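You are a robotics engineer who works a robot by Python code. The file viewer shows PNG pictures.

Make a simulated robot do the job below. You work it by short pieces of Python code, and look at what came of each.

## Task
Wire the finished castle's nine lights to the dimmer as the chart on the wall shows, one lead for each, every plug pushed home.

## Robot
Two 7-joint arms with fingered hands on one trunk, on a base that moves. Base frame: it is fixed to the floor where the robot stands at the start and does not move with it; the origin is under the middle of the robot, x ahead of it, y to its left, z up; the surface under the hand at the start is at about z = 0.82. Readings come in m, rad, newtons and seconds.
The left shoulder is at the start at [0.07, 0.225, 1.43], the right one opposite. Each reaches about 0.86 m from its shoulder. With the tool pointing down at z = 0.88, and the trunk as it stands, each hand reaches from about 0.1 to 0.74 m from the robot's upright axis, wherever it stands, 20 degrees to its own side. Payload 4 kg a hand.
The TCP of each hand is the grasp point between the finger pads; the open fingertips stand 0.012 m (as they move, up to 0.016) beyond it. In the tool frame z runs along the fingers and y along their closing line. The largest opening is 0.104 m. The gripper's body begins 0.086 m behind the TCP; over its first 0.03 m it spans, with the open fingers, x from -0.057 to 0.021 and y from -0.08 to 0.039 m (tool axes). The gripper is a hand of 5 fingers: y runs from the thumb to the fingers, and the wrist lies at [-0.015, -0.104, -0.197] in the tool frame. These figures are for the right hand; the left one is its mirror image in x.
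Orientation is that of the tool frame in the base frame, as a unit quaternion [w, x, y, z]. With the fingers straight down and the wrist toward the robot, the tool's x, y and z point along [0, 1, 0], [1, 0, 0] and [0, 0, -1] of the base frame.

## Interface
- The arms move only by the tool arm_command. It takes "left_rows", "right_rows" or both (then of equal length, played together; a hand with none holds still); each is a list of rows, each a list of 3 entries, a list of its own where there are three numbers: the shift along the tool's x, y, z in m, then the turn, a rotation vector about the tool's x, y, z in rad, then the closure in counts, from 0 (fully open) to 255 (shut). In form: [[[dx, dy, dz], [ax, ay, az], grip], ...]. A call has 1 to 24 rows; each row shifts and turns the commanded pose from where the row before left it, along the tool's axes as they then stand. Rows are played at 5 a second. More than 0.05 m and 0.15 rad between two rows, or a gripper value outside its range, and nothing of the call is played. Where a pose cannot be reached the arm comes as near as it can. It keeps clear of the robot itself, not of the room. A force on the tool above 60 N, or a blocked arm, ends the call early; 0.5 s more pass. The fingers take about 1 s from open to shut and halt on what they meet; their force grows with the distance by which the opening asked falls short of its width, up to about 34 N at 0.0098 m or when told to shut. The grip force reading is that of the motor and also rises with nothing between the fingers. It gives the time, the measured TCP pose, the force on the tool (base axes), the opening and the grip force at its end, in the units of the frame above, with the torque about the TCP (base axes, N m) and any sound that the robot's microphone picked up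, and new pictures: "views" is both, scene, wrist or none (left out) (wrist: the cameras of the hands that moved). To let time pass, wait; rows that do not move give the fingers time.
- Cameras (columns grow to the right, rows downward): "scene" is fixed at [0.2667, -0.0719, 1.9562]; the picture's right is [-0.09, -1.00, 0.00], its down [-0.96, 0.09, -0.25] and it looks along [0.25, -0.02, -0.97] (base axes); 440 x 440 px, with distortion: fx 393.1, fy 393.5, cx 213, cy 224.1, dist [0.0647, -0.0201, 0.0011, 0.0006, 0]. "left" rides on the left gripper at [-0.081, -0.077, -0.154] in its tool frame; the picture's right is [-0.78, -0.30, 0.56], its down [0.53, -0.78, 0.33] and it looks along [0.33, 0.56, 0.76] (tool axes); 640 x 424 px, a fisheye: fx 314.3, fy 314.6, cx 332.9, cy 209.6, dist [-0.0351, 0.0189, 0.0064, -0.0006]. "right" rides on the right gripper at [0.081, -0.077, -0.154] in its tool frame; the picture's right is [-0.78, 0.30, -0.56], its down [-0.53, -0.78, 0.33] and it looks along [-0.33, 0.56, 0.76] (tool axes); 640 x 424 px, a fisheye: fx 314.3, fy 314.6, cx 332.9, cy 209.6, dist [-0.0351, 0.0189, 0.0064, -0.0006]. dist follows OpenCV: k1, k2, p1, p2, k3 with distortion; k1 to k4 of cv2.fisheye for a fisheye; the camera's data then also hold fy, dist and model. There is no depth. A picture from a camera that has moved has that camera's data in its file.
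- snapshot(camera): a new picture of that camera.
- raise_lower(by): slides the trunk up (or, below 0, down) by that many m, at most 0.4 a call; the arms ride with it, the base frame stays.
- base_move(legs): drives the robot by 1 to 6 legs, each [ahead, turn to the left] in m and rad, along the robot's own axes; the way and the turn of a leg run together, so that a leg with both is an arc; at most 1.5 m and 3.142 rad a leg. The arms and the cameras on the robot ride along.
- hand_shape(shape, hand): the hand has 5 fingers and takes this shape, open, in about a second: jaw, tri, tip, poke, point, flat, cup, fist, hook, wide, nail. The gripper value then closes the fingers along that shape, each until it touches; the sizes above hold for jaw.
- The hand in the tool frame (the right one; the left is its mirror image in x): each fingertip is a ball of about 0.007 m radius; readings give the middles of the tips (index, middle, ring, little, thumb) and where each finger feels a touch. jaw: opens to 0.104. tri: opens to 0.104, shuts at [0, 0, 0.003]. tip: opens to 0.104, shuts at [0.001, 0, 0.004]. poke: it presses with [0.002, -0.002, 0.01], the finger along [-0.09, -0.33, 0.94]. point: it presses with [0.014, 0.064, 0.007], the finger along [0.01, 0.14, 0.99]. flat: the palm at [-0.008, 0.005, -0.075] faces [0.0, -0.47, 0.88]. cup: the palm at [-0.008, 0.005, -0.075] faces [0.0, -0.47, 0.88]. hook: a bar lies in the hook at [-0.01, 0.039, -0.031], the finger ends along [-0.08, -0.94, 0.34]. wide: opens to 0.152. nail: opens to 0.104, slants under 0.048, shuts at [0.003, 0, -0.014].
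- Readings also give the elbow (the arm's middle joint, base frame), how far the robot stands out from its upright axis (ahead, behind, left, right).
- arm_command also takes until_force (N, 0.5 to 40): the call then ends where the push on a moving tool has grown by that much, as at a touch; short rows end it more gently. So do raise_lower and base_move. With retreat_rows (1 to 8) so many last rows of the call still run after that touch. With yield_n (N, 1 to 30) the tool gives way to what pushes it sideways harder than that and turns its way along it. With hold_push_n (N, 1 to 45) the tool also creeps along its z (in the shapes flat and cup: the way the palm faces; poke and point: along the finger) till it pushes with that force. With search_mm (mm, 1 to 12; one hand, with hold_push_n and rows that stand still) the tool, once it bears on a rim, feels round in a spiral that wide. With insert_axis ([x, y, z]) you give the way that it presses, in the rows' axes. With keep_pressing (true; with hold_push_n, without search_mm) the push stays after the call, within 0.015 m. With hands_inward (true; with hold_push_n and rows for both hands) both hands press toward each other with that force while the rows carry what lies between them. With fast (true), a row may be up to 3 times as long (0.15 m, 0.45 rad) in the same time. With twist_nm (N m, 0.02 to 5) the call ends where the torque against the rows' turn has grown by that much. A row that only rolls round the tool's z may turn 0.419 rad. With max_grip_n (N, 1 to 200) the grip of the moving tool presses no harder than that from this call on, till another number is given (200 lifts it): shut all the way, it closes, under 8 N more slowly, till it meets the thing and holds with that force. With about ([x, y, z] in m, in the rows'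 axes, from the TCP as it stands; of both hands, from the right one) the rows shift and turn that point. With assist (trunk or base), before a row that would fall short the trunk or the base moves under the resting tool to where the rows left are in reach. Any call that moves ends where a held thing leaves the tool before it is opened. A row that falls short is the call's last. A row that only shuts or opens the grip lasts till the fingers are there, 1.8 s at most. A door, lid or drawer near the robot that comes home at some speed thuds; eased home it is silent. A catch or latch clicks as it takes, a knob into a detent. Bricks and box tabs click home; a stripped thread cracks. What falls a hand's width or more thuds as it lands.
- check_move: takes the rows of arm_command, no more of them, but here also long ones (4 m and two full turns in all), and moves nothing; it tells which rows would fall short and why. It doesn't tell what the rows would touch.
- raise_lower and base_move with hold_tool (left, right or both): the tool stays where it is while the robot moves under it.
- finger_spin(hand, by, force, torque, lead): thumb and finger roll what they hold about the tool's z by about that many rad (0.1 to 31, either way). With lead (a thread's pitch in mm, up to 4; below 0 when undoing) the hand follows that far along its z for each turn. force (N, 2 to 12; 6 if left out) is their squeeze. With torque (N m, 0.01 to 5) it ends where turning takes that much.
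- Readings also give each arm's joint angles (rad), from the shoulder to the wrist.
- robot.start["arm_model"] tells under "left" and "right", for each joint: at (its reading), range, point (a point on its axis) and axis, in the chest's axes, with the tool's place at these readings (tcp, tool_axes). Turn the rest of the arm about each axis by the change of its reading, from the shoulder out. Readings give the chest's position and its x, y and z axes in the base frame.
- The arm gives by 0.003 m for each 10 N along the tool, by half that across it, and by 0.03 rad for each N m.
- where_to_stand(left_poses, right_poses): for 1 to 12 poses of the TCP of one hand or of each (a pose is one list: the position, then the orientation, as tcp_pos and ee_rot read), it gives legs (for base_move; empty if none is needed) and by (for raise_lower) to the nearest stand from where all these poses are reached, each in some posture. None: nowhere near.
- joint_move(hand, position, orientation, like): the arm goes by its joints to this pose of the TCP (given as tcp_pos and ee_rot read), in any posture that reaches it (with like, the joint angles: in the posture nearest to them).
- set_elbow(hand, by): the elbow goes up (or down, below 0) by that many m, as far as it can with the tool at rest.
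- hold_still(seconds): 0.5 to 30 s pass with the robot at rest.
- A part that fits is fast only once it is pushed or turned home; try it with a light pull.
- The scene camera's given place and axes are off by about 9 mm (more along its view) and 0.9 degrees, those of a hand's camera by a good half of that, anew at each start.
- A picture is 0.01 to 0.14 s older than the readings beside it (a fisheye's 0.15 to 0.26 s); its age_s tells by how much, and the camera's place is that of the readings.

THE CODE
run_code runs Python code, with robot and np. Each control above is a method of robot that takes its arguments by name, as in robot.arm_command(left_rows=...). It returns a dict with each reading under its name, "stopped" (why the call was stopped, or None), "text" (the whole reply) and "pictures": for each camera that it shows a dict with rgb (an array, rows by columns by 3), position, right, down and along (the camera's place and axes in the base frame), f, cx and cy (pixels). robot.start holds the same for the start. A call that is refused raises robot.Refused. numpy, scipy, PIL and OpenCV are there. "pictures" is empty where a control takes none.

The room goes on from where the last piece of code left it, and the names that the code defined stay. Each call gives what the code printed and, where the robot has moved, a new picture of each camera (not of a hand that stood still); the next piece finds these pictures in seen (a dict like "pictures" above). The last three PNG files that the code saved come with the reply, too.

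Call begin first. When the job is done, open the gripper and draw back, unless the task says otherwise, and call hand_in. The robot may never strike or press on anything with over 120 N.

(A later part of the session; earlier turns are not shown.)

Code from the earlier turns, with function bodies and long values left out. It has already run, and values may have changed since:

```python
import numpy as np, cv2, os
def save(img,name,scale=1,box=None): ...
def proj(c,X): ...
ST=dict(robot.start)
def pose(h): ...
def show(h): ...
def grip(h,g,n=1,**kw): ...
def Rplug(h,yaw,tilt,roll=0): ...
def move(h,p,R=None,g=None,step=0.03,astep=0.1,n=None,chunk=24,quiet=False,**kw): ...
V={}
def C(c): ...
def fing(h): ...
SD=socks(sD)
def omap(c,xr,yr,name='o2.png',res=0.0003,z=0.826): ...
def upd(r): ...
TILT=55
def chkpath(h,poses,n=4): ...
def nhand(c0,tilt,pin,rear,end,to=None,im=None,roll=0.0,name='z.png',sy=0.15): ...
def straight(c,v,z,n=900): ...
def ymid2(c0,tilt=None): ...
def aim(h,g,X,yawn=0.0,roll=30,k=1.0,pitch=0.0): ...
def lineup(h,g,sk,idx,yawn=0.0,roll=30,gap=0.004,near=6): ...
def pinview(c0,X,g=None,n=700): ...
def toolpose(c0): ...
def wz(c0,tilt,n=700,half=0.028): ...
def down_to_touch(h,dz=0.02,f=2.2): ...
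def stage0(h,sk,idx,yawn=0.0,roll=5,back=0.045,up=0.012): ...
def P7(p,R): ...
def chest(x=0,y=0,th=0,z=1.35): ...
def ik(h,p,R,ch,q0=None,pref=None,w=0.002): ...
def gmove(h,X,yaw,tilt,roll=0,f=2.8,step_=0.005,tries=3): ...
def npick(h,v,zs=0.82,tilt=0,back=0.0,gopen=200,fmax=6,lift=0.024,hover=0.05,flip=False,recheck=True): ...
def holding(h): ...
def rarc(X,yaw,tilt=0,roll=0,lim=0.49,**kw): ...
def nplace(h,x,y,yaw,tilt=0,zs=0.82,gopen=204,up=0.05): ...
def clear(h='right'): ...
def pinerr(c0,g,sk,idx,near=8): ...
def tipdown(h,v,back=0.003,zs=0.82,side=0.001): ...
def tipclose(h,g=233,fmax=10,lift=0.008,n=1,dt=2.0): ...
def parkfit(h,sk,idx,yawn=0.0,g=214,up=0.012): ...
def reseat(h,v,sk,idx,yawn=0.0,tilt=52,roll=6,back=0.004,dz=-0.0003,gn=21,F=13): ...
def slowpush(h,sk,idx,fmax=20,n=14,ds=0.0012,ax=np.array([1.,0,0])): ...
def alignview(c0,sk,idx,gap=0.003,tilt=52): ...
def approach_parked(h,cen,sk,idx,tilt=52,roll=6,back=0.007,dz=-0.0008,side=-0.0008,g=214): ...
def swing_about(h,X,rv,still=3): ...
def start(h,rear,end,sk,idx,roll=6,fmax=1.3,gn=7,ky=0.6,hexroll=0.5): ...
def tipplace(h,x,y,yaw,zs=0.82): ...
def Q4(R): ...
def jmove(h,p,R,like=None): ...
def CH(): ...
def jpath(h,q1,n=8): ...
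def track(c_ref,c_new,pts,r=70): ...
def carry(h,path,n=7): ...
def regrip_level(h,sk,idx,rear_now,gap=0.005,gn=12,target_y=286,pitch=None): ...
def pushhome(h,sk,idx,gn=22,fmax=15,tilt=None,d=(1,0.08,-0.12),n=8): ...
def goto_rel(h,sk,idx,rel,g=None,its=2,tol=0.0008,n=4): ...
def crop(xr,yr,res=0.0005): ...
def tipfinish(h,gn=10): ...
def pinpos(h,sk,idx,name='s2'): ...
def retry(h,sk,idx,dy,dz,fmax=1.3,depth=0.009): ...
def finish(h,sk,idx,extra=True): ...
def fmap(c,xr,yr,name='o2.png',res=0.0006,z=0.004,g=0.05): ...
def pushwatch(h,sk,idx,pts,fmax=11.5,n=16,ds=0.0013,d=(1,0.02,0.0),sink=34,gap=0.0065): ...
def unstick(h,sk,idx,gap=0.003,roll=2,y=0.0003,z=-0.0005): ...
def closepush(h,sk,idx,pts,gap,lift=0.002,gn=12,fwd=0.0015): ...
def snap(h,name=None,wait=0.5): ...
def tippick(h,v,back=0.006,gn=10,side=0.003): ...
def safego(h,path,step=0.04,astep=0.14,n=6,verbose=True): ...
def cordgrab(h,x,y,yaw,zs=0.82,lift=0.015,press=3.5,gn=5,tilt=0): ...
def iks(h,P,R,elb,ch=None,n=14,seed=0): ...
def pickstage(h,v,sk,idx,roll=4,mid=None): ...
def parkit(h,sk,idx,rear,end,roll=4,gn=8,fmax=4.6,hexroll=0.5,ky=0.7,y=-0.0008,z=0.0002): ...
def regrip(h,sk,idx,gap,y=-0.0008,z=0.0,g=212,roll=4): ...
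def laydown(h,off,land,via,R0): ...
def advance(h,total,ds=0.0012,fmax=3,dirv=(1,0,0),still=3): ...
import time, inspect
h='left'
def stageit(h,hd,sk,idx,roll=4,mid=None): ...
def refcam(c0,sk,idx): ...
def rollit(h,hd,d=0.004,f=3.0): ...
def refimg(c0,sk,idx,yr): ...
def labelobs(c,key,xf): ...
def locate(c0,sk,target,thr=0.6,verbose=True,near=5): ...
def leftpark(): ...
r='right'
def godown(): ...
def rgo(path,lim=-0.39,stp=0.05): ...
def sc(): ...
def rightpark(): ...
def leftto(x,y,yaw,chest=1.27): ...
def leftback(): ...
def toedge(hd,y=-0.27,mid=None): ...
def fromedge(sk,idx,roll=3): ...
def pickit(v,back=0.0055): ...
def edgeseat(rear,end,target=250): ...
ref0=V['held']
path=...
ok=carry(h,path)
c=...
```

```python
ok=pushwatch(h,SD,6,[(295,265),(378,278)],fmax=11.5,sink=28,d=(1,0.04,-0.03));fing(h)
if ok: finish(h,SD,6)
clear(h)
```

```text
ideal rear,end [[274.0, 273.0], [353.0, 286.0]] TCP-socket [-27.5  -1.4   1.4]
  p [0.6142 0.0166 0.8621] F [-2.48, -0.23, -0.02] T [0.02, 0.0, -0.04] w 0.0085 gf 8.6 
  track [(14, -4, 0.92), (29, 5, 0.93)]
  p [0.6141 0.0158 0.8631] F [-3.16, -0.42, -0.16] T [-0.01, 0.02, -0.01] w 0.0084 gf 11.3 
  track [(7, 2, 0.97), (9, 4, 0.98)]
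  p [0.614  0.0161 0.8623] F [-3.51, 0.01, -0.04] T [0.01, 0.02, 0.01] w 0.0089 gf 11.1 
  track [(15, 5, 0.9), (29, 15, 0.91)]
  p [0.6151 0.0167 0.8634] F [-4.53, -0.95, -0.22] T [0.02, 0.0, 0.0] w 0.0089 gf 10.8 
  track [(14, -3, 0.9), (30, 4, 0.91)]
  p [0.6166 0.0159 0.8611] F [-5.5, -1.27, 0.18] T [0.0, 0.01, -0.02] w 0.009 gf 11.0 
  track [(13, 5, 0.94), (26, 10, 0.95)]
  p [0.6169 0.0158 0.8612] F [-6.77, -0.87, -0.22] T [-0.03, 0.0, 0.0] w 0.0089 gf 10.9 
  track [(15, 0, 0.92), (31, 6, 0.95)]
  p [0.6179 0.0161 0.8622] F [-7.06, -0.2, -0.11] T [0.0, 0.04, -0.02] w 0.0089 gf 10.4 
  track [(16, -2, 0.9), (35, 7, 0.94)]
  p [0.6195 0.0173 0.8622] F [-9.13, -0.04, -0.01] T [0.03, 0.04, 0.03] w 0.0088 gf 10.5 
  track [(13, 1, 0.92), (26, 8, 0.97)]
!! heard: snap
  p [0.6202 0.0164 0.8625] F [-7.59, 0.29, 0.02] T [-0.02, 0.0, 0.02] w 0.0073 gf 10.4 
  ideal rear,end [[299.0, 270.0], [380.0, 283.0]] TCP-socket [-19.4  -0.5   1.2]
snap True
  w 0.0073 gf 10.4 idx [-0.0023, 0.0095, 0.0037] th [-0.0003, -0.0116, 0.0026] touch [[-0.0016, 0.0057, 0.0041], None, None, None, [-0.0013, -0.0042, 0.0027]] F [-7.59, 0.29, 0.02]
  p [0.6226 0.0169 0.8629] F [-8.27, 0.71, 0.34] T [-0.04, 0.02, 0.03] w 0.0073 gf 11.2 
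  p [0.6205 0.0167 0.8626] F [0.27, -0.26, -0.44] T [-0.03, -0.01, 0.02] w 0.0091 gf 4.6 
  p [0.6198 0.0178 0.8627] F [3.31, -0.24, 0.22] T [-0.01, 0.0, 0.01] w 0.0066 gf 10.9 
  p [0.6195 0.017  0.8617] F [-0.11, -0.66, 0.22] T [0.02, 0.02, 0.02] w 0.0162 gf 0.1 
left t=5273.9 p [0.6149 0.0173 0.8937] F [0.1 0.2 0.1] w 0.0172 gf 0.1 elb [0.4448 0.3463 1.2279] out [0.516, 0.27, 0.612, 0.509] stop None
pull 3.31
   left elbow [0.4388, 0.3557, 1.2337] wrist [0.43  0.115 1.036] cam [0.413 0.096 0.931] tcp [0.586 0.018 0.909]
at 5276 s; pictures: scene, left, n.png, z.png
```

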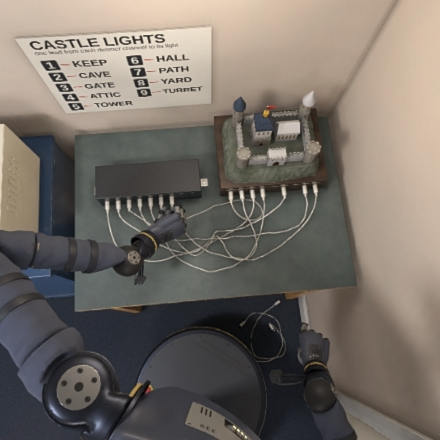

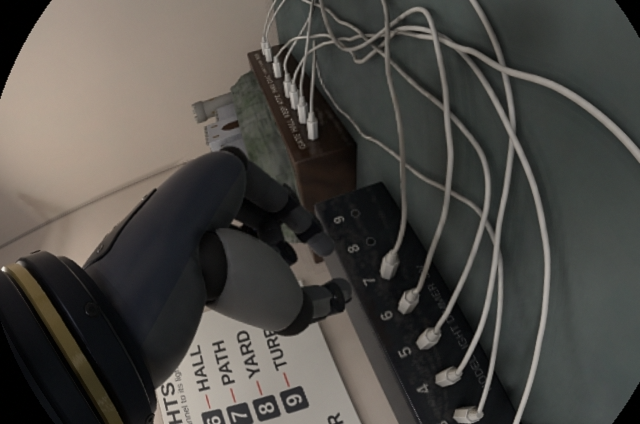

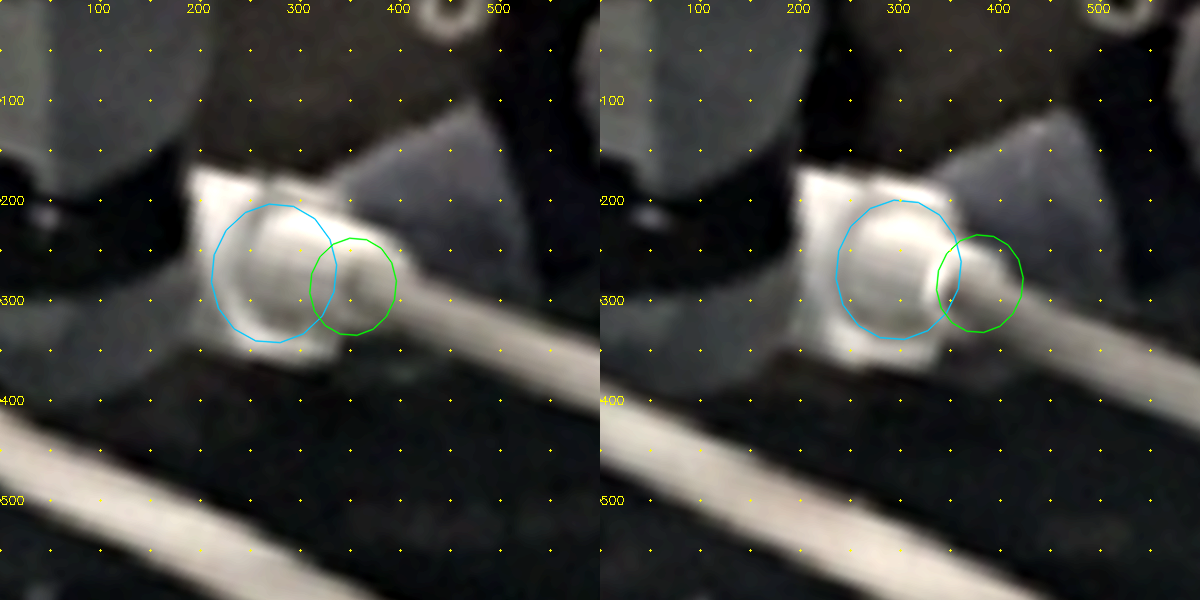

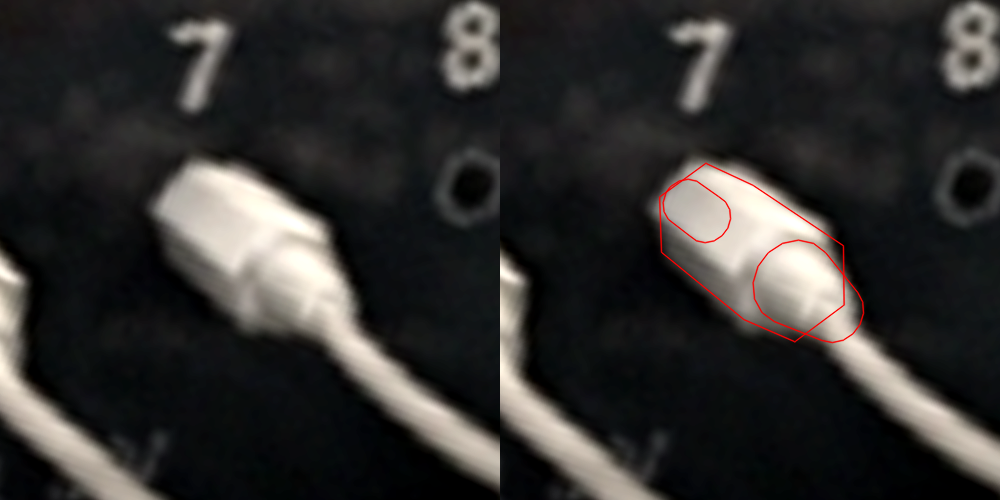

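```python
print(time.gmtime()[3:5])
safego(h,[([0.53,-0.05,0.95],Rplug(h,-5,45,0))])
upd(robot.raise_lower(by=1.432-ST['chest position'][2]))
safego(h,[([0.46,-0.16,1.12],Rplug(h,-30,45,0))]);print(ST[h+'_joint angles'])
```

```text
(11, 3)
   left elbow [0.4712, 0.3099, 1.2845] wrist [0.409 0.068 1.094] cam [0.37  0.043 0.996] tcp [ 0.529 -0.05   0.947]
   left elbow [0.511, 0.2061, 1.4686] wrist [ 0.399 -0.005  1.271] cam [ 0.354 -0.009  1.173] tcp [ 0.46  -0.158  1.121]
[1.78, 0.841, -2.485, 2.267, 2.873, 0.632, -2.288]
at 5286 s; pictures: scene, right, left
```

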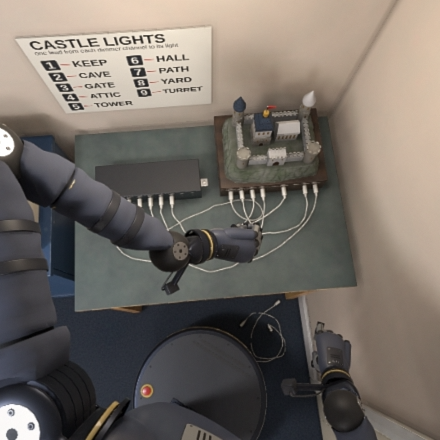

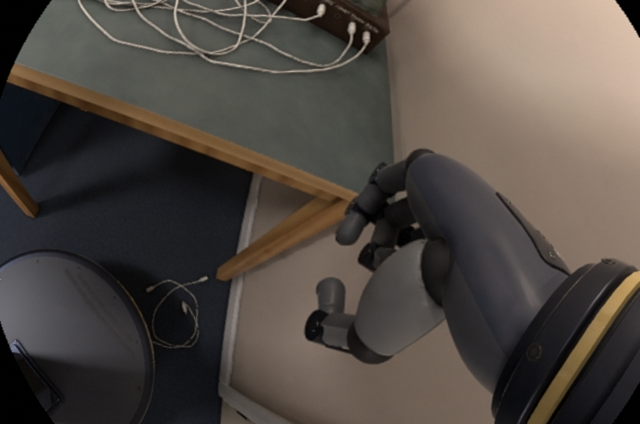

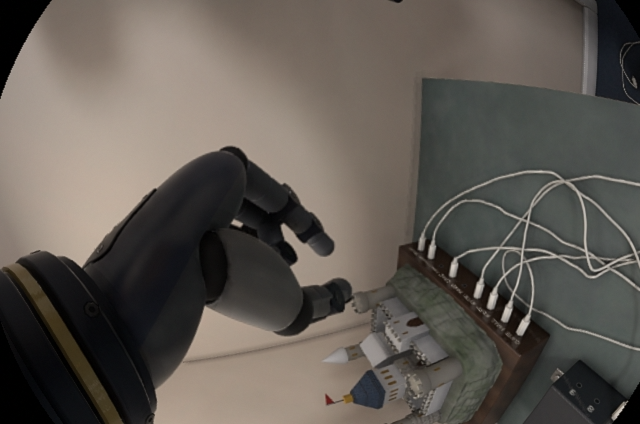

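```python
P=np.array([0.46,-0.16,1.10]);R=Rplug(h,-5,40,0)
sol=[s for s in iks(h,P,R,np.array([0.3,0.25,1.13])) if s[1][5]<0 and abs(s[1][4])<1]
for s in sol[:2]: print(np.round(s[1],2),np.round(s[2],3))
J=jpath(h,sol[0][1]);print(J.round(2))
if J[:,2].min()>0.98 and J[:,5].min()>0.98 and J[:,0].max()<0.6 and J[:,7].max()<0.36:
    jmove(h,P,R,like=sol[0][1]);clear(h)
```

```text
[ 0.09  0.47 -0.55  2.27  0.11 -1.21 -0.5 ] [0.303 0.234 1.137]
[[ 0.46 -0.16  1.12  0.35 -0.01  1.17  0.51  0.21  1.47]
 [ 0.35 -0.22  1.15  0.3  -0.04  1.18  0.51  0.19  1.42]
 [ 0.25 -0.25  1.18  0.27 -0.06  1.19  0.51  0.18  1.37]
 [ 0.19 -0.25  1.2   0.24 -0.07  1.19  0.5   0.17  1.32]
 [ 0.17 -0.25  1.2   0.24 -0.08  1.19  0.47  0.17  1.27]
 [ 0.2  -0.27  1.19  0.24 -0.09  1.2   0.44  0.18  1.23]
 [ 0.27 -0.28  1.17  0.26 -0.09  1.19  0.4   0.19  1.19]
 [ 0.36 -0.25  1.14  0.28 -0.08  1.18  0.36  0.21  1.16]
 [ 0.46 -0.16  1.1   0.31 -0.07  1.17  0.3   0.23  1.14]]
left t=5292.4 p [ 0.4604 -0.1594  1.0991] F [0.6 0.  0.3] w 0.0172 gf 0.1 elb [0.3042 0.2374 1.1401] out [0.497, 0.27, 0.445, 0.51] stop None
[0.093, 0.483, -0.553, 2.269, 0.112, -1.199, -0.487]
   left elbow [0.3042, 0.2374, 1.1401] wrist [ 0.355 -0.045  1.26 ] cam [ 0.307 -0.068  1.165] tcp [ 0.46  -0.159  1.099]
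at 5293 s; pictures: scene, left
```

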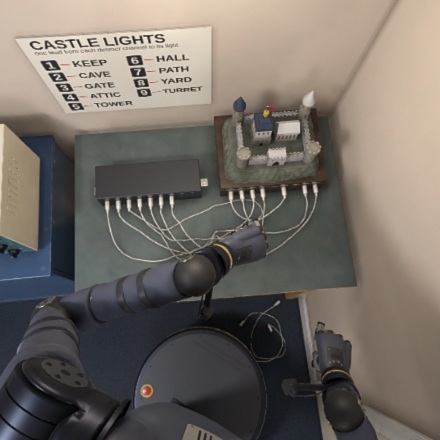

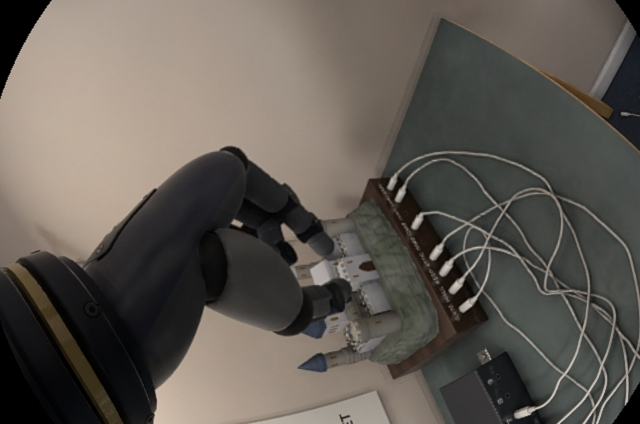

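```python
def leftpark():
    h='left'
    ok=safego(h,[([0.42,0.02,0.99],Rplug(h,50,0,0)),([0.37,0.16,0.95],Rplug(h,78,0,0)),([0.31,0.27,0.92],Rplug(h,88,0,0)),([0.25,0.32,0.89],Rplug(h,90,0,0)),([0.215,0.34,0.85],Rplug(h,90,0,0))],verbose=False);clear(h);return ok
ok=leftpark();print(ok)
if ok:
    godown()
    c=snap(r,'R1');fmap(c,(-0.02,0.42),(-0.53,-0.18),res=0.0005)
```

```text
left elbow [-0.0766, 0.275, 1.2816] wrist [0.11  0.355 1.046] cam [0.137 0.259 1.003] tcp [0.214 0.339 0.849]
True
right t=5308.1 p [ 0.2176 -0.3375  0.7865] F [-0.4  0.1  0.6] w 0.0226 gf 0.0 elb [-0.1488 -0.3757  1.1501] out [0.428, 0.297, 0.465, 0.473] stop None
right t=5310.6 p [ 0.2249 -0.3384  0.6957] F [-0.8 -0.3  0. ] w 0.0226 gf 0.1 elb [-0.0824 -0.3489  1.131 ] out [0.433, 0.297, 0.465, 0.412] stop None
right t=5316.2 p [ 0.2248 -0.3368  0.2944] F [-0.5  0.2  0.3] w 0.0226 gf 0.1 elb [-0.079  -0.3501  0.7287] out [0.432, 0.297, 0.466, 0.412] stop None
   left elbow [-0.075, 0.2791, 0.8844] wrist [0.109 0.356 0.647] cam [0.136 0.26  0.604] tcp [0.213 0.341 0.45 ]
at 5317 s; pictures: scene, right, left, o2.png
```

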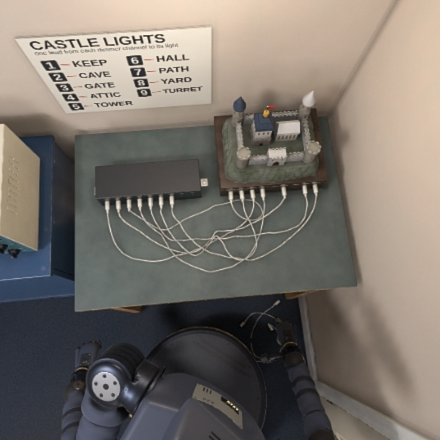

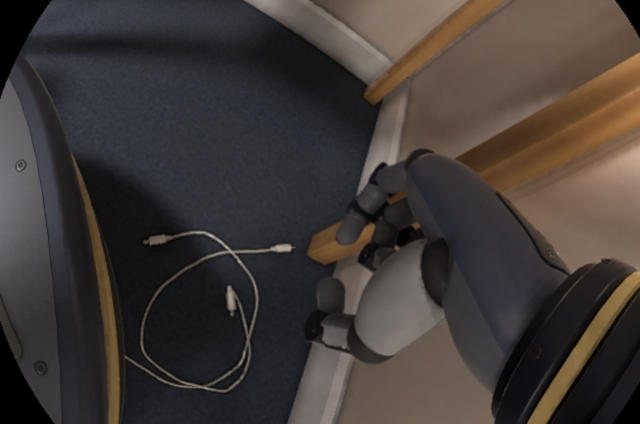

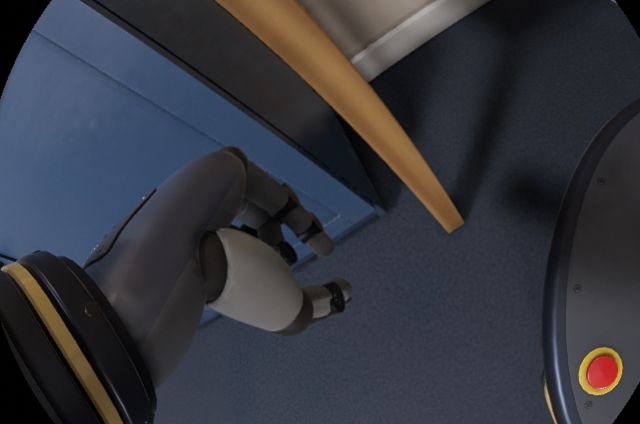

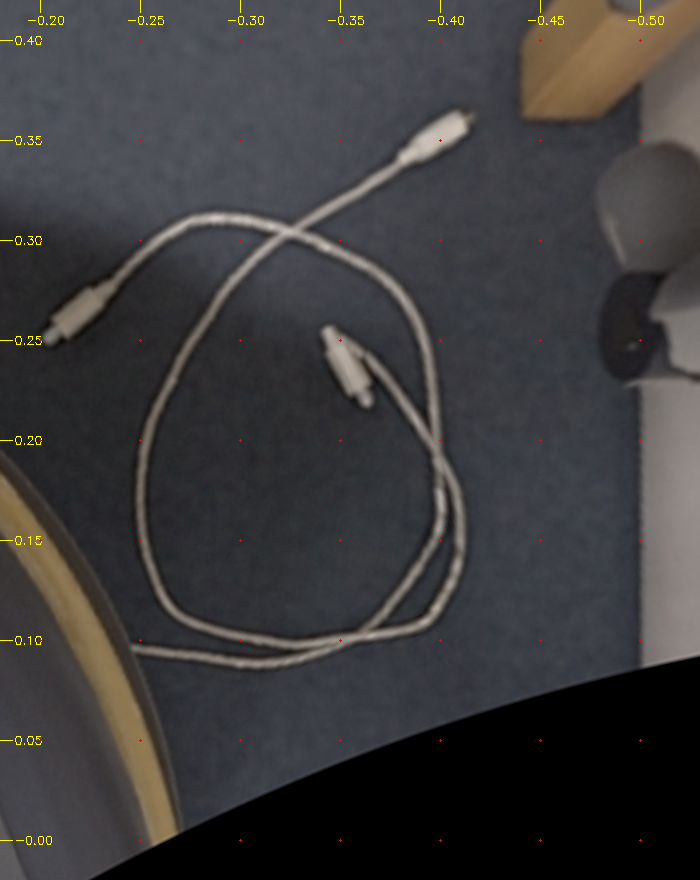

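```python
rarc([0.26,-0.34,0.40],-75)
upd(robot.raise_lower(by=-0.22));
rarc([0.318,-0.355,0.22],-62)
upd(robot.raise_lower(by=0.66-ST['chest position'][2]));clear(r)
c=snap(r,'N1');fmap(c,(0.24,0.42),(-0.46,-0.28),res=0.0003,z=0.002,g=0.02)
```

```text
lowered elbow [-0.1088, -0.3313, 0.7261]
right t=5324.2 p [ 0.2593 -0.3415  0.386 ] F [ 0.1 -0.7  0.1] w 0.0226 gf 0.0 elb [-0.1071 -0.3611  0.7344] out [0.472, 0.297, 0.466, 0.437] stop None
  lowered elbow [-0.0367, -0.3033, 0.4968]
right t=5331.3 p [ 0.3195 -0.3581  0.2044] F [-0.3  0.5  0.8] w 0.0226 gf 0.1 elb [-0.0367 -0.3033  0.4968] out [0.534, 0.296, 0.466, 0.333] stop None
   right elbow [-0.036, -0.305, 0.3395] wrist [ 0.234 -0.42   0.247] cam [ 0.213 -0.322  0.204] tcp [ 0.319 -0.358  0.05 ]
at 5335 s; pictures: scene, right, left, o2.png
```

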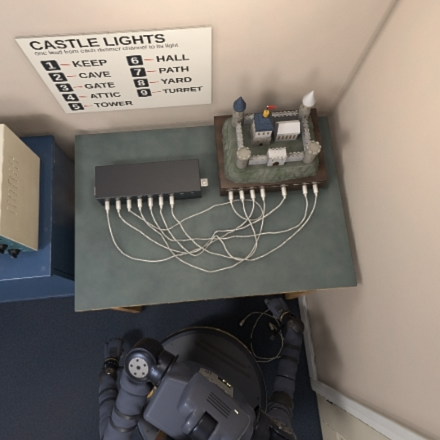

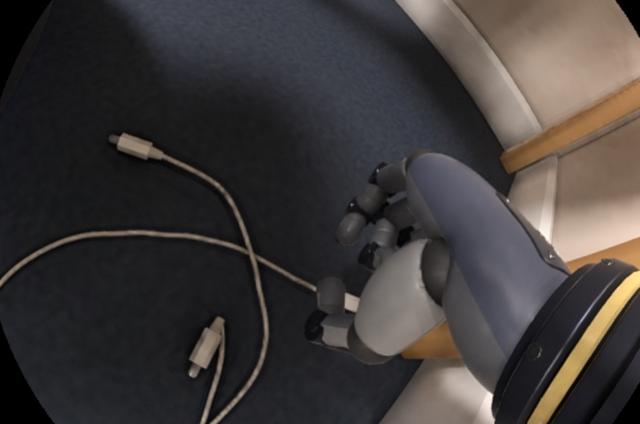

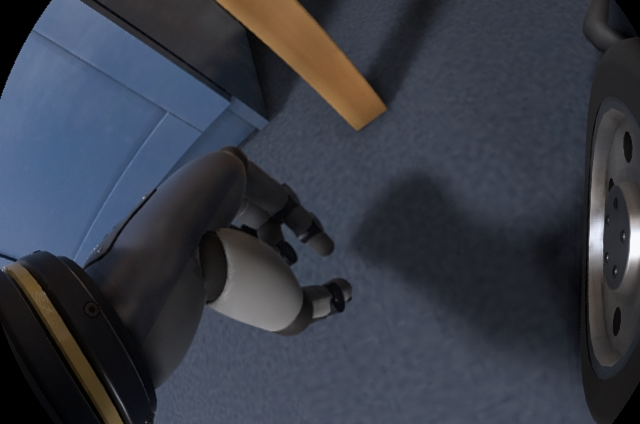

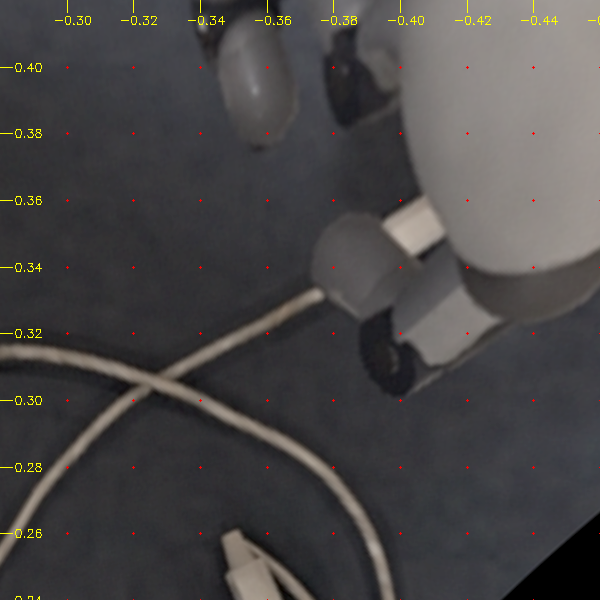

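```python
cordgrab(r,0.3235,-0.361,-62,zs=0,lift=0.05);show(r)
```

```text
p [ 0.326  -0.3635 -0.0064] F [-0.17, 0.44, 2.03] T [0.02, -0.06, -0.01] w 0.0155 gf 0.1 
  touch [[0.0076, 0.0113, -0.0063], None, None, None, None]
[ 0.3376 -0.3536  0.0069] [ 0.3111 -0.3685  0.0081]
  w 0.0 gf 5.4 idx [0.0042, 0.0048, -0.0127] th [0.0035, -0.0069, -0.014] touch [[0.0075, 0.0078, -0.0058], None, None, None, [-0.0005, -0.0031, -0.0078]] F [0.45, 1.3, 4.19]
  w 0.0 gf 4.9 idx [0.0042, 0.0048, -0.0127] th [0.0026, -0.0073, -0.0139] touch None F [-0.21, -0.13, 0.26]
right t=5348.6 p [ 0.3249 -0.3633  0.0413] F [-0.1  0.3  0.3] w 0.0 gf 4.9 elb [-0.0342 -0.3261  0.3476] out [0.542, 0.297, 0.466, 0.358] stop None
at 5349 s; pictures: scene, right, n.png
```

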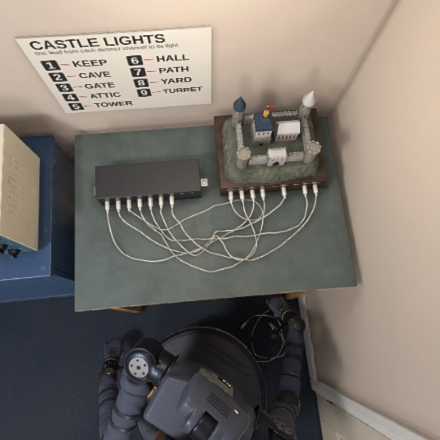

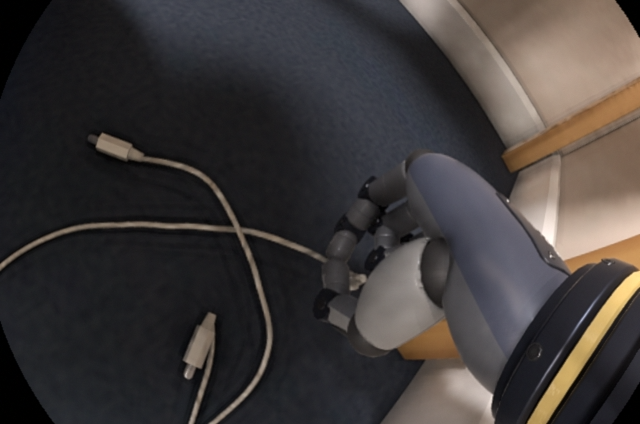

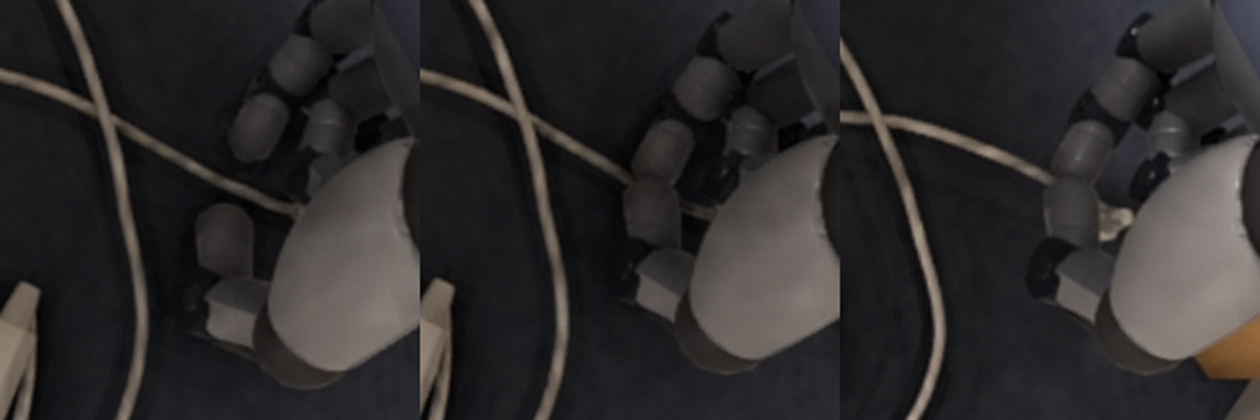

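```python
ims=[]
rarc([0.28,-0.335,0.16],-68);ims.append(snap(r,wait=0.5)['rgb'][100:424,0:420])
upd(robot.raise_lower(by=0.12));rarc([0.24,-0.31,0.29],-90);ims.append(snap(r,wait=0.5)['rgb'][100:424,0:420])
upd(robot.raise_lower(by=0.15));ims.append(snap(r,wait=1)['rgb'][100:424,0:420])
upd(robot.raise_lower(by=0.15));ims.append(snap(r,wait=1)['rgb'][100:424,0:420])
save(np.hstack(ims),'n.png');fing(r)
```

```text
right t=5354.0 p [ 0.2813 -0.3373  0.1451] F [-0.1 -0.6  0.1] w 0.0 gf 5.6 elb [-0.1108 -0.3182  0.345 ] out [0.49, 0.297, 0.466, 0.397] stop None
right t=5359.3 p [ 0.241  -0.3129  0.2739] F [ 0.  -0.4  0.8] w 0.0 gf 4.8 elb [-0.1625 -0.2414  0.4605] out [0.432, 0.297, 0.466, 0.355] stop None
  w 0.0 gf 5.4 idx [0.0042, 0.0048, -0.0127] th [0.0026, -0.0073, -0.0139] touch None F [-0.08, -0.12, -0.11]
at 5369 s; pictures: scene, right, left, n.png
```

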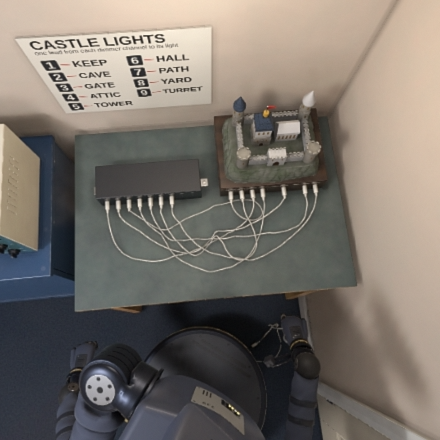

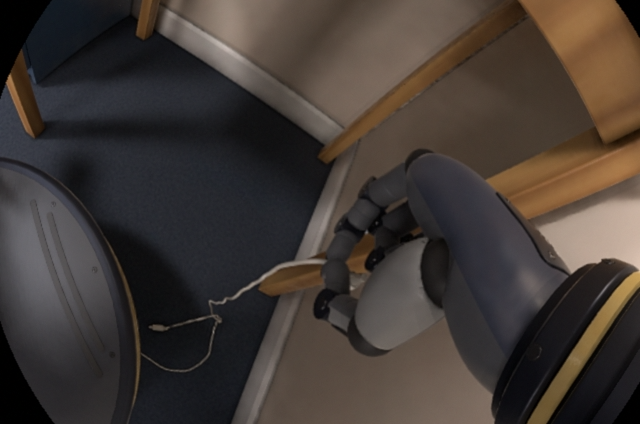

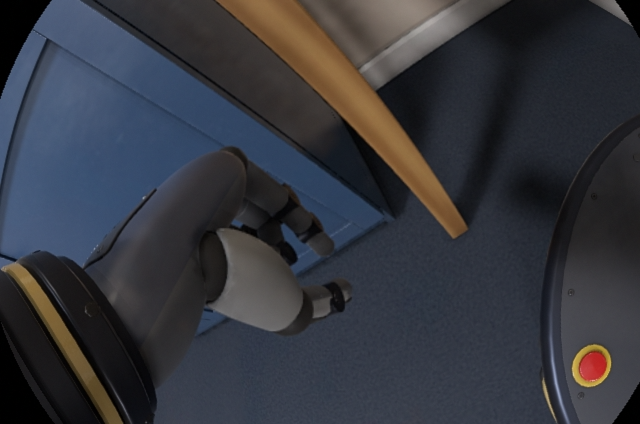

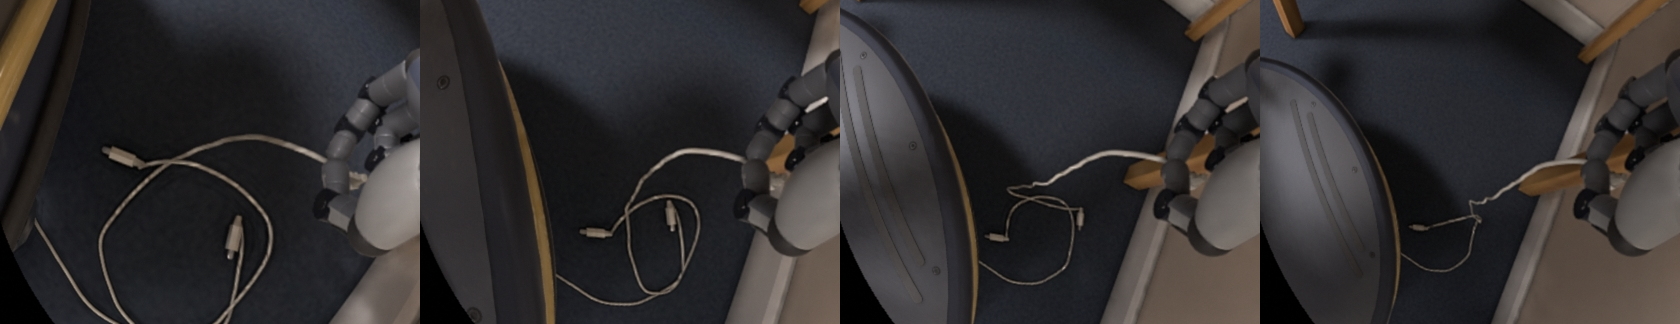

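```python
ims=[]
for d in (0.08,0.12):
    upd(robot.raise_lower(by=d));ims.append(snap(r,wait=1)['rgb'][200:424,100:380])
save(np.hstack(ims),'n.png',3);show(r)
```

```text
right t=5378.4 p [ 0.2404 -0.3131  0.7734] F [ 0.8 -0.7 -0.8] w 0.0 gf 5.1 elb [-0.1619 -0.2478  0.9629] out [0.432, 0.297, 0.466, 0.357] stop None
at 5379 s; pictures: scene, right, left, n.png
```

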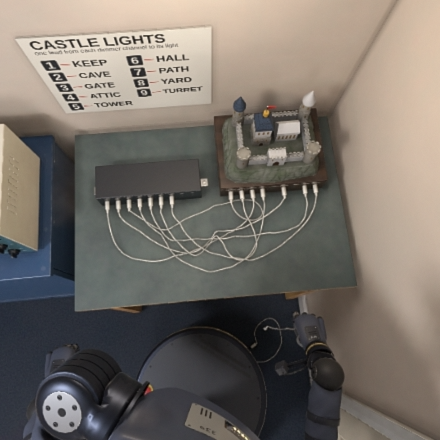

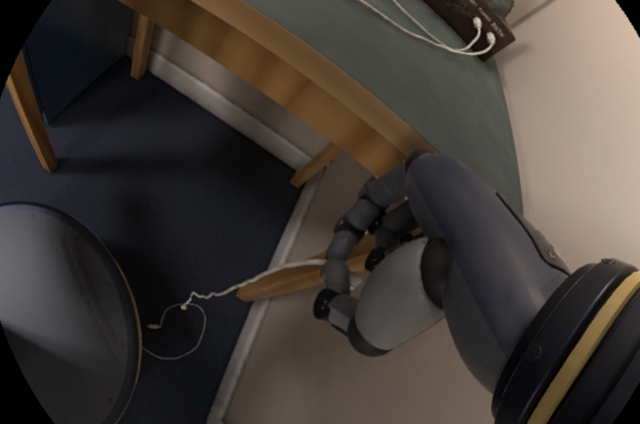

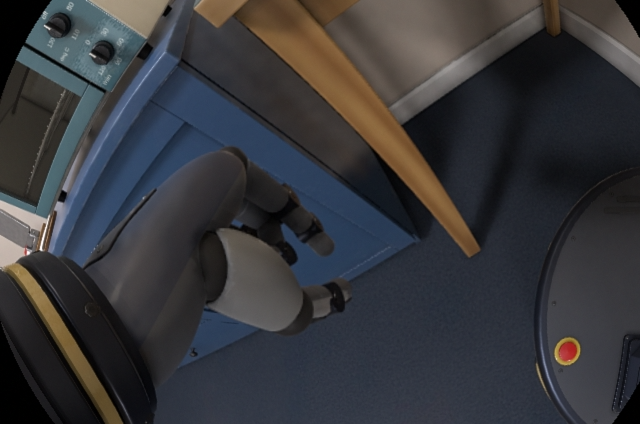

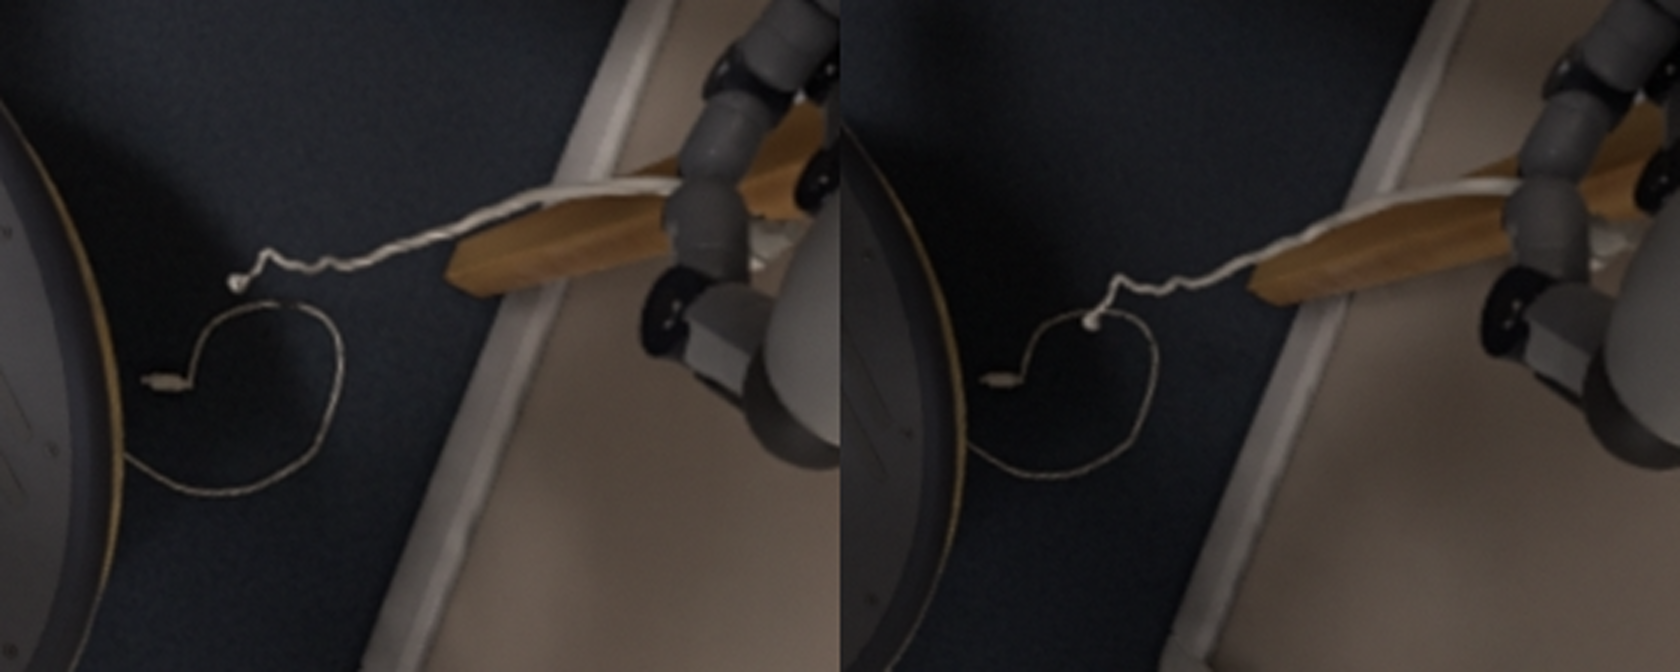

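```python
upd(robot.raise_lower(by=1.44-ST['chest position'][2]))
path=[([0.27,-0.22,1.04],Rplug(r,-80,0,-8)),([0.315,-0.10,1.2],Rplug(r,-68,0,-13)),([0.32,-0.07,1.33],Rplug(r,-68,0,-18)),([0.325,-0.07,1.43],Rplug(r,-68,0,-22)),([0.44,-0.09,1.435],Rplug(r,-75,0,-42)),([0.575,-0.095,1.43],Rplug(r,-75,0,-50))]
t=chkpath(r,path,n=4);print(t[:200])
if t.startswith('every'):
    print(rgo(path,lim=-0.385));upd(robot.hold_still(seconds=6))
    ims=[snap('scene',wait=0.5)['rgb'][170:280,150:260] for i in range(3)];save(np.hstack(ims),'n.png',4)
    cs=C(snap('scene',wait=0));print([(proj(cs,np.array(X))[0]-[150,170])*4 for X in ([0.57,-0.06,0.91],[0.57,-0.04,0.91],[0.55,-0.06,0.91])])
```

```text
every row is in reach
right fingertips at the last pose, as now bent (base frame): [[0.567, -0.095, 1.444], [0.533, -0.116, 1.466], [0.53, -0.135, 1.468], [0.53, -0.147, 1.471], [0.559, -0.098, 1.434]
   right elbow [-0.1488, -0.247, 1.1201] wrist [ 0.145 -0.258  1.221] cam [ 0.161 -0.157  1.182] tcp [ 0.271 -0.22   1.04 ]
   right elbow [0.0418, -0.3374, 1.1503] wrist [ 0.186 -0.166  1.367] cam [ 0.184 -0.064  1.331] tcp [ 0.316 -0.1    1.198]
  lowered [0.1372, -0.3631, 1.2231]
  lowered [0.1681, -0.3505, 1.2501]
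   right elbow [0.1681, -0.3505, 1.2501] wrist [ 0.179 -0.146  1.485] cam [ 0.179 -0.042  1.453] tcp [ 0.321 -0.07   1.33 ]
  lowered [0.2128, -0.3766, 1.3643]
   right elbow [0.2128, -0.3766, 1.3643] wrist [ 0.173 -0.148  1.575] cam [ 0.175 -0.044  1.545] tcp [ 0.325 -0.07   1.431]
  lowered [0.2001, -0.3903, 1.353]
  lowered [0.1896, -0.3874, 1.3255]
  lowered [0.1866, -0.3611, 1.2829]
   right elbow [0.1866, -0.3611, 1.2829] wrist [ 0.242 -0.158  1.512] cam [ 0.265 -0.053  1.498] tcp [ 0.441 -0.091  1.436]
   right elbow [0.1955, -0.3842, 1.3341] wrist [ 0.369 -0.167  1.479] cam [ 0.393 -0.061  1.472] tcp [ 0.575 -0.096  1.432]
True
[array([195.2299, 172.567 ]), array([166.4075, 175.0824]), array([197.5946, 200.3912])]
at 5425 s; pictures: scene, right, left, n.png
```

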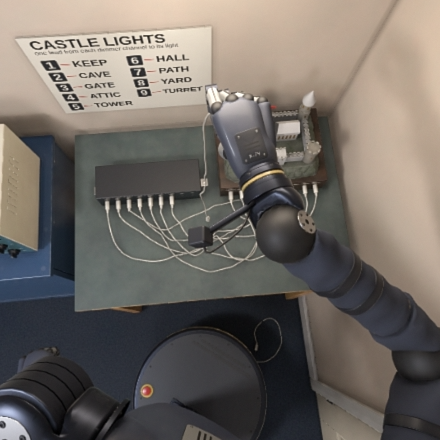

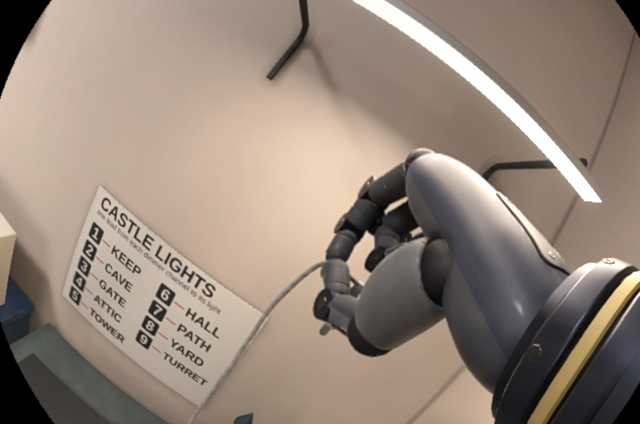

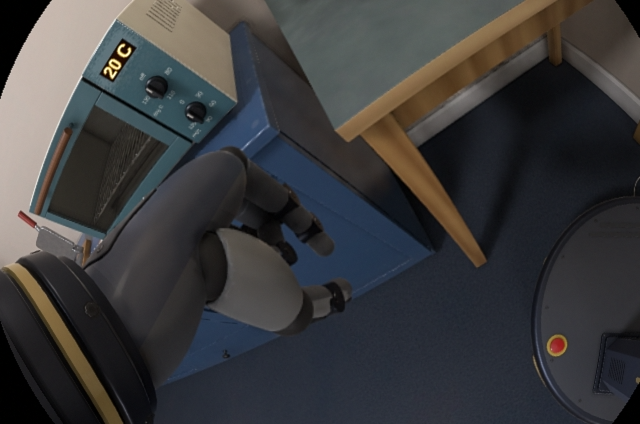

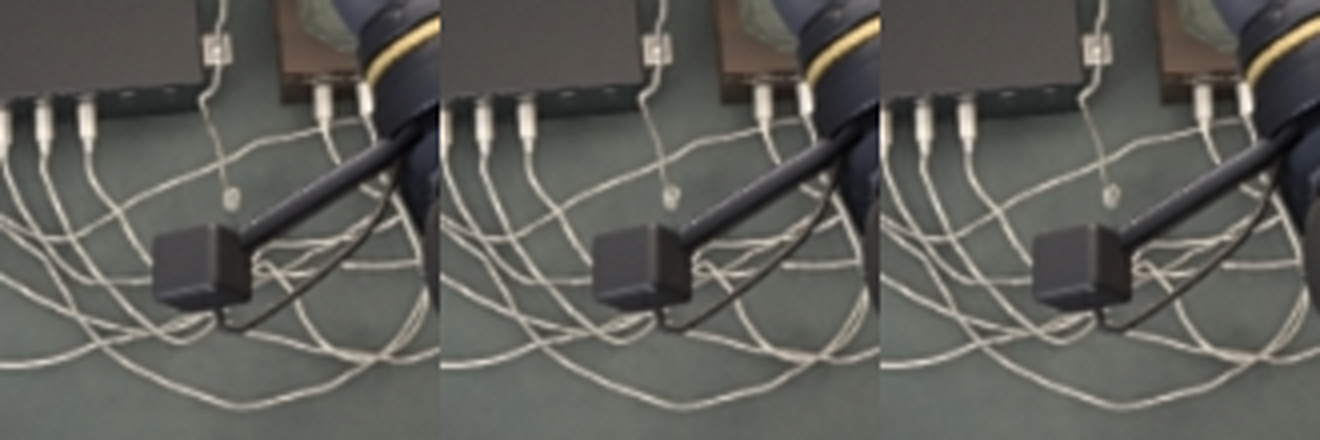

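```python
ims=[]
def sc(): ims.append(snap('scene',wait=0.5)['rgb'][180:290,150:260])
R0=Rplug(r,-75,0,-50)
move(r,[0.59,-0.07,1.42],R0,step=0.004,quiet=True);upd(robot.hold_still(seconds=2));sc()
move(r,[0.59,-0.07,1.385],R0,step=0.005,quiet=True);sc()
move(r,[0.578,-0.07,1.36],R0,step=0.005,quiet=True);sc()
move(r,[0.55,-0.07,1.335],R0,step=0.005,quiet=True);sc();clear(r)
save(np.hstack(ims),'n.png',4)
```

```text
right elbow [0.181, -0.4029, 1.3278] wrist [ 0.344 -0.139  1.381] cam [ 0.368 -0.034  1.373] tcp [ 0.55  -0.069  1.334]
at 5442 s; pictures: scene, right, n.png
```

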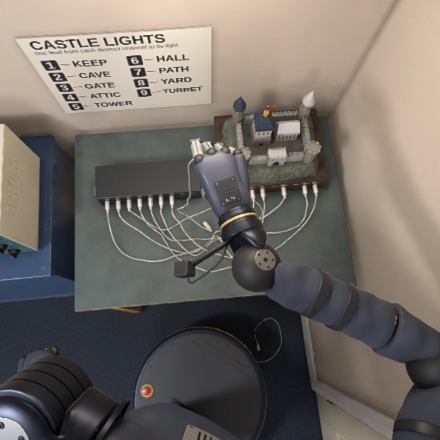

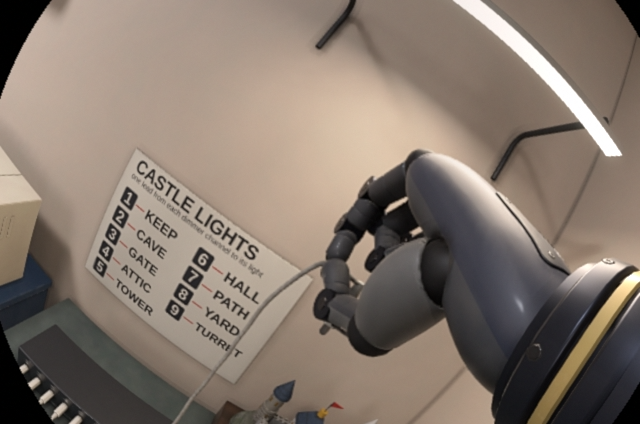

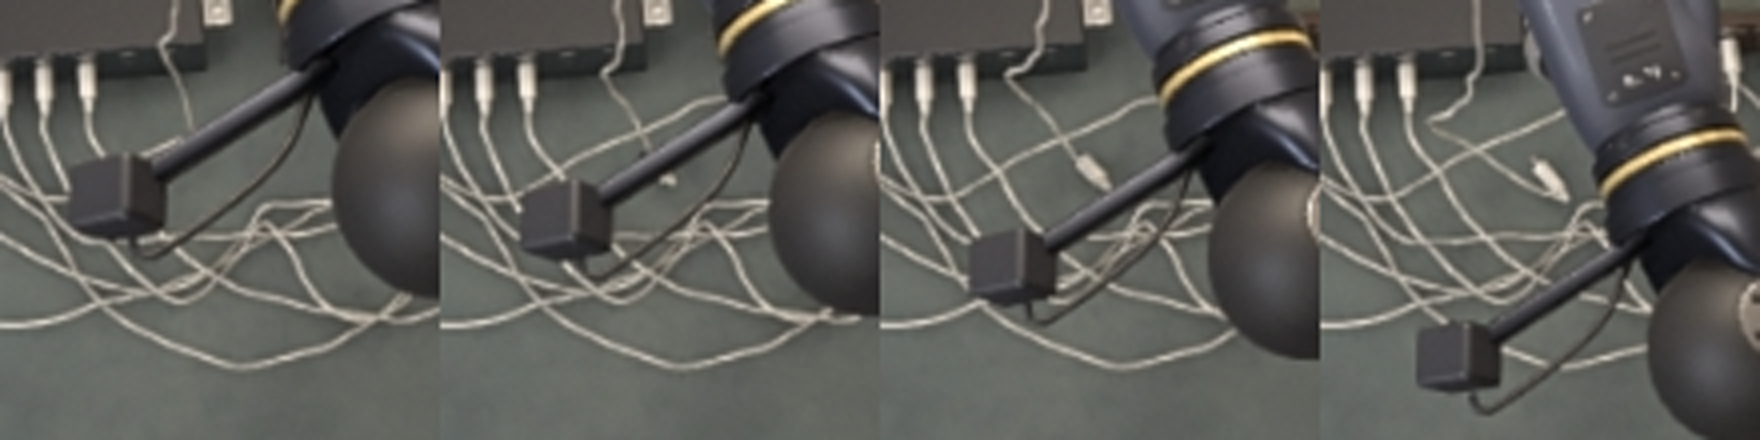

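```python
upd(robot.set_elbow(hand='right',by=-0.08));clear(r)
path=[([0.45,-0.07,1.30],Rplug(r,-75,0,-30)),([0.39,-0.11,1.22],Rplug(r,-75,0,-15)),([0.385,-0.22,1.10],Rplug(r,-85,0,-3))]
print(chkpath(r,path,n=6)[:100]);print(rgo(path,lim=-0.385))
```

```text
right elbow [0.1599, -0.3512, 1.2443] wrist [ 0.344 -0.139  1.381] cam [ 0.368 -0.034  1.373] tcp [ 0.55  -0.069  1.334]
every row is in reach
right fingertips at the last pose, as now bent (base frame): [[0.389, -0.215, 
   right elbow [0.1573, -0.3714, 1.2545] wrist [ 0.27  -0.132  1.417] cam [ 0.289 -0.028  1.393] tcp [ 0.449 -0.07   1.299]
  lowered [0.1192, -0.3623, 1.2105]
   right elbow [0.1025, -0.3726, 1.2033] wrist [ 0.247 -0.164  1.383] cam [ 0.258 -0.062  1.348] tcp [ 0.39  -0.111  1.219]
  lowered [0.068, -0.3308, 1.159]
   right elbow [0.0211, -0.3737, 1.1605] wrist [ 0.272 -0.244  1.29 ] cam [ 0.293 -0.146  1.248] tcp [ 0.385 -0.219  1.099]
True
at 5461 s; pictures: scene, right
```

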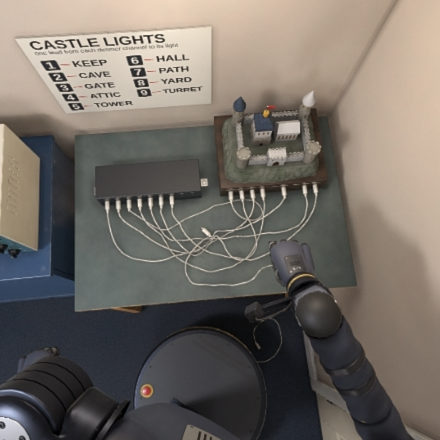

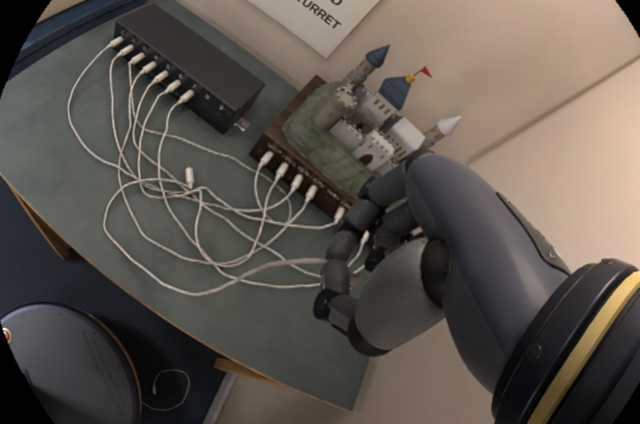

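```python
path=[([0.39,-0.30,0.98],Rplug(r,-85,0,0)),([0.415,-0.365,0.89],Rplug(r,-80,0,0)),([0.415,-0.368,0.865],Rplug(r,-80,0,0))]
print(chkpath(r,path+[([0.395,-0.325,0.812],Rplug(r,-75,0,0))],n=6)[:100]);ok=rgo(path,lim=-0.385);print(ok)
a=snap(r,wait=0.5)['rgb']
if ok:
    gmove(r,[0.396,-0.328,0.829],-75,0,step_=0.005);b=snap(r,wait=0.5)['rgb']
    grip(r,200,3);upd(robot.hold_still(seconds=0.8))
    rarc([0.39,-0.32,0.90],-80)
    c=snap(r,'N1',wait=1.5);omap(c,(0.32,0.56),(-0.48,-0.2),res=0.0004);save(np.hstack([a,b]),'n.png')
```

```text
every row is in reach
right fingertips at the last pose, as now bent (base frame): [[0.398, -0.32, 0
  lowered [-0.0138, -0.3056, 1.1237]
   right elbow [-0.0186, -0.3373, 1.1349] wrist [ 0.29  -0.324  1.176] cam [ 0.308 -0.226  1.133] tcp [ 0.392 -0.3    0.98 ]
   right elbow [0.0136, -0.3624, 1.1484] wrist [ 0.315 -0.399  1.087] cam [ 0.325 -0.3    1.044] tcp [ 0.416 -0.366  0.89 ]
   right elbow [0.0217, -0.3529, 1.1532] wrist [ 0.317 -0.399  1.063] cam [ 0.326 -0.3    1.019] tcp [ 0.415 -0.367  0.865]
True
right t=5484.0 p [ 0.389  -0.3229  0.8846] F [-0.1  0.  -0.2] w 0.0229 gf 0.0 elb [-0.0185 -0.3397  1.1361] out [0.565, 0.297, 0.466, 0.363] stop None
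at 5486 s; pictures: scene, right, o2.png, n.png
```

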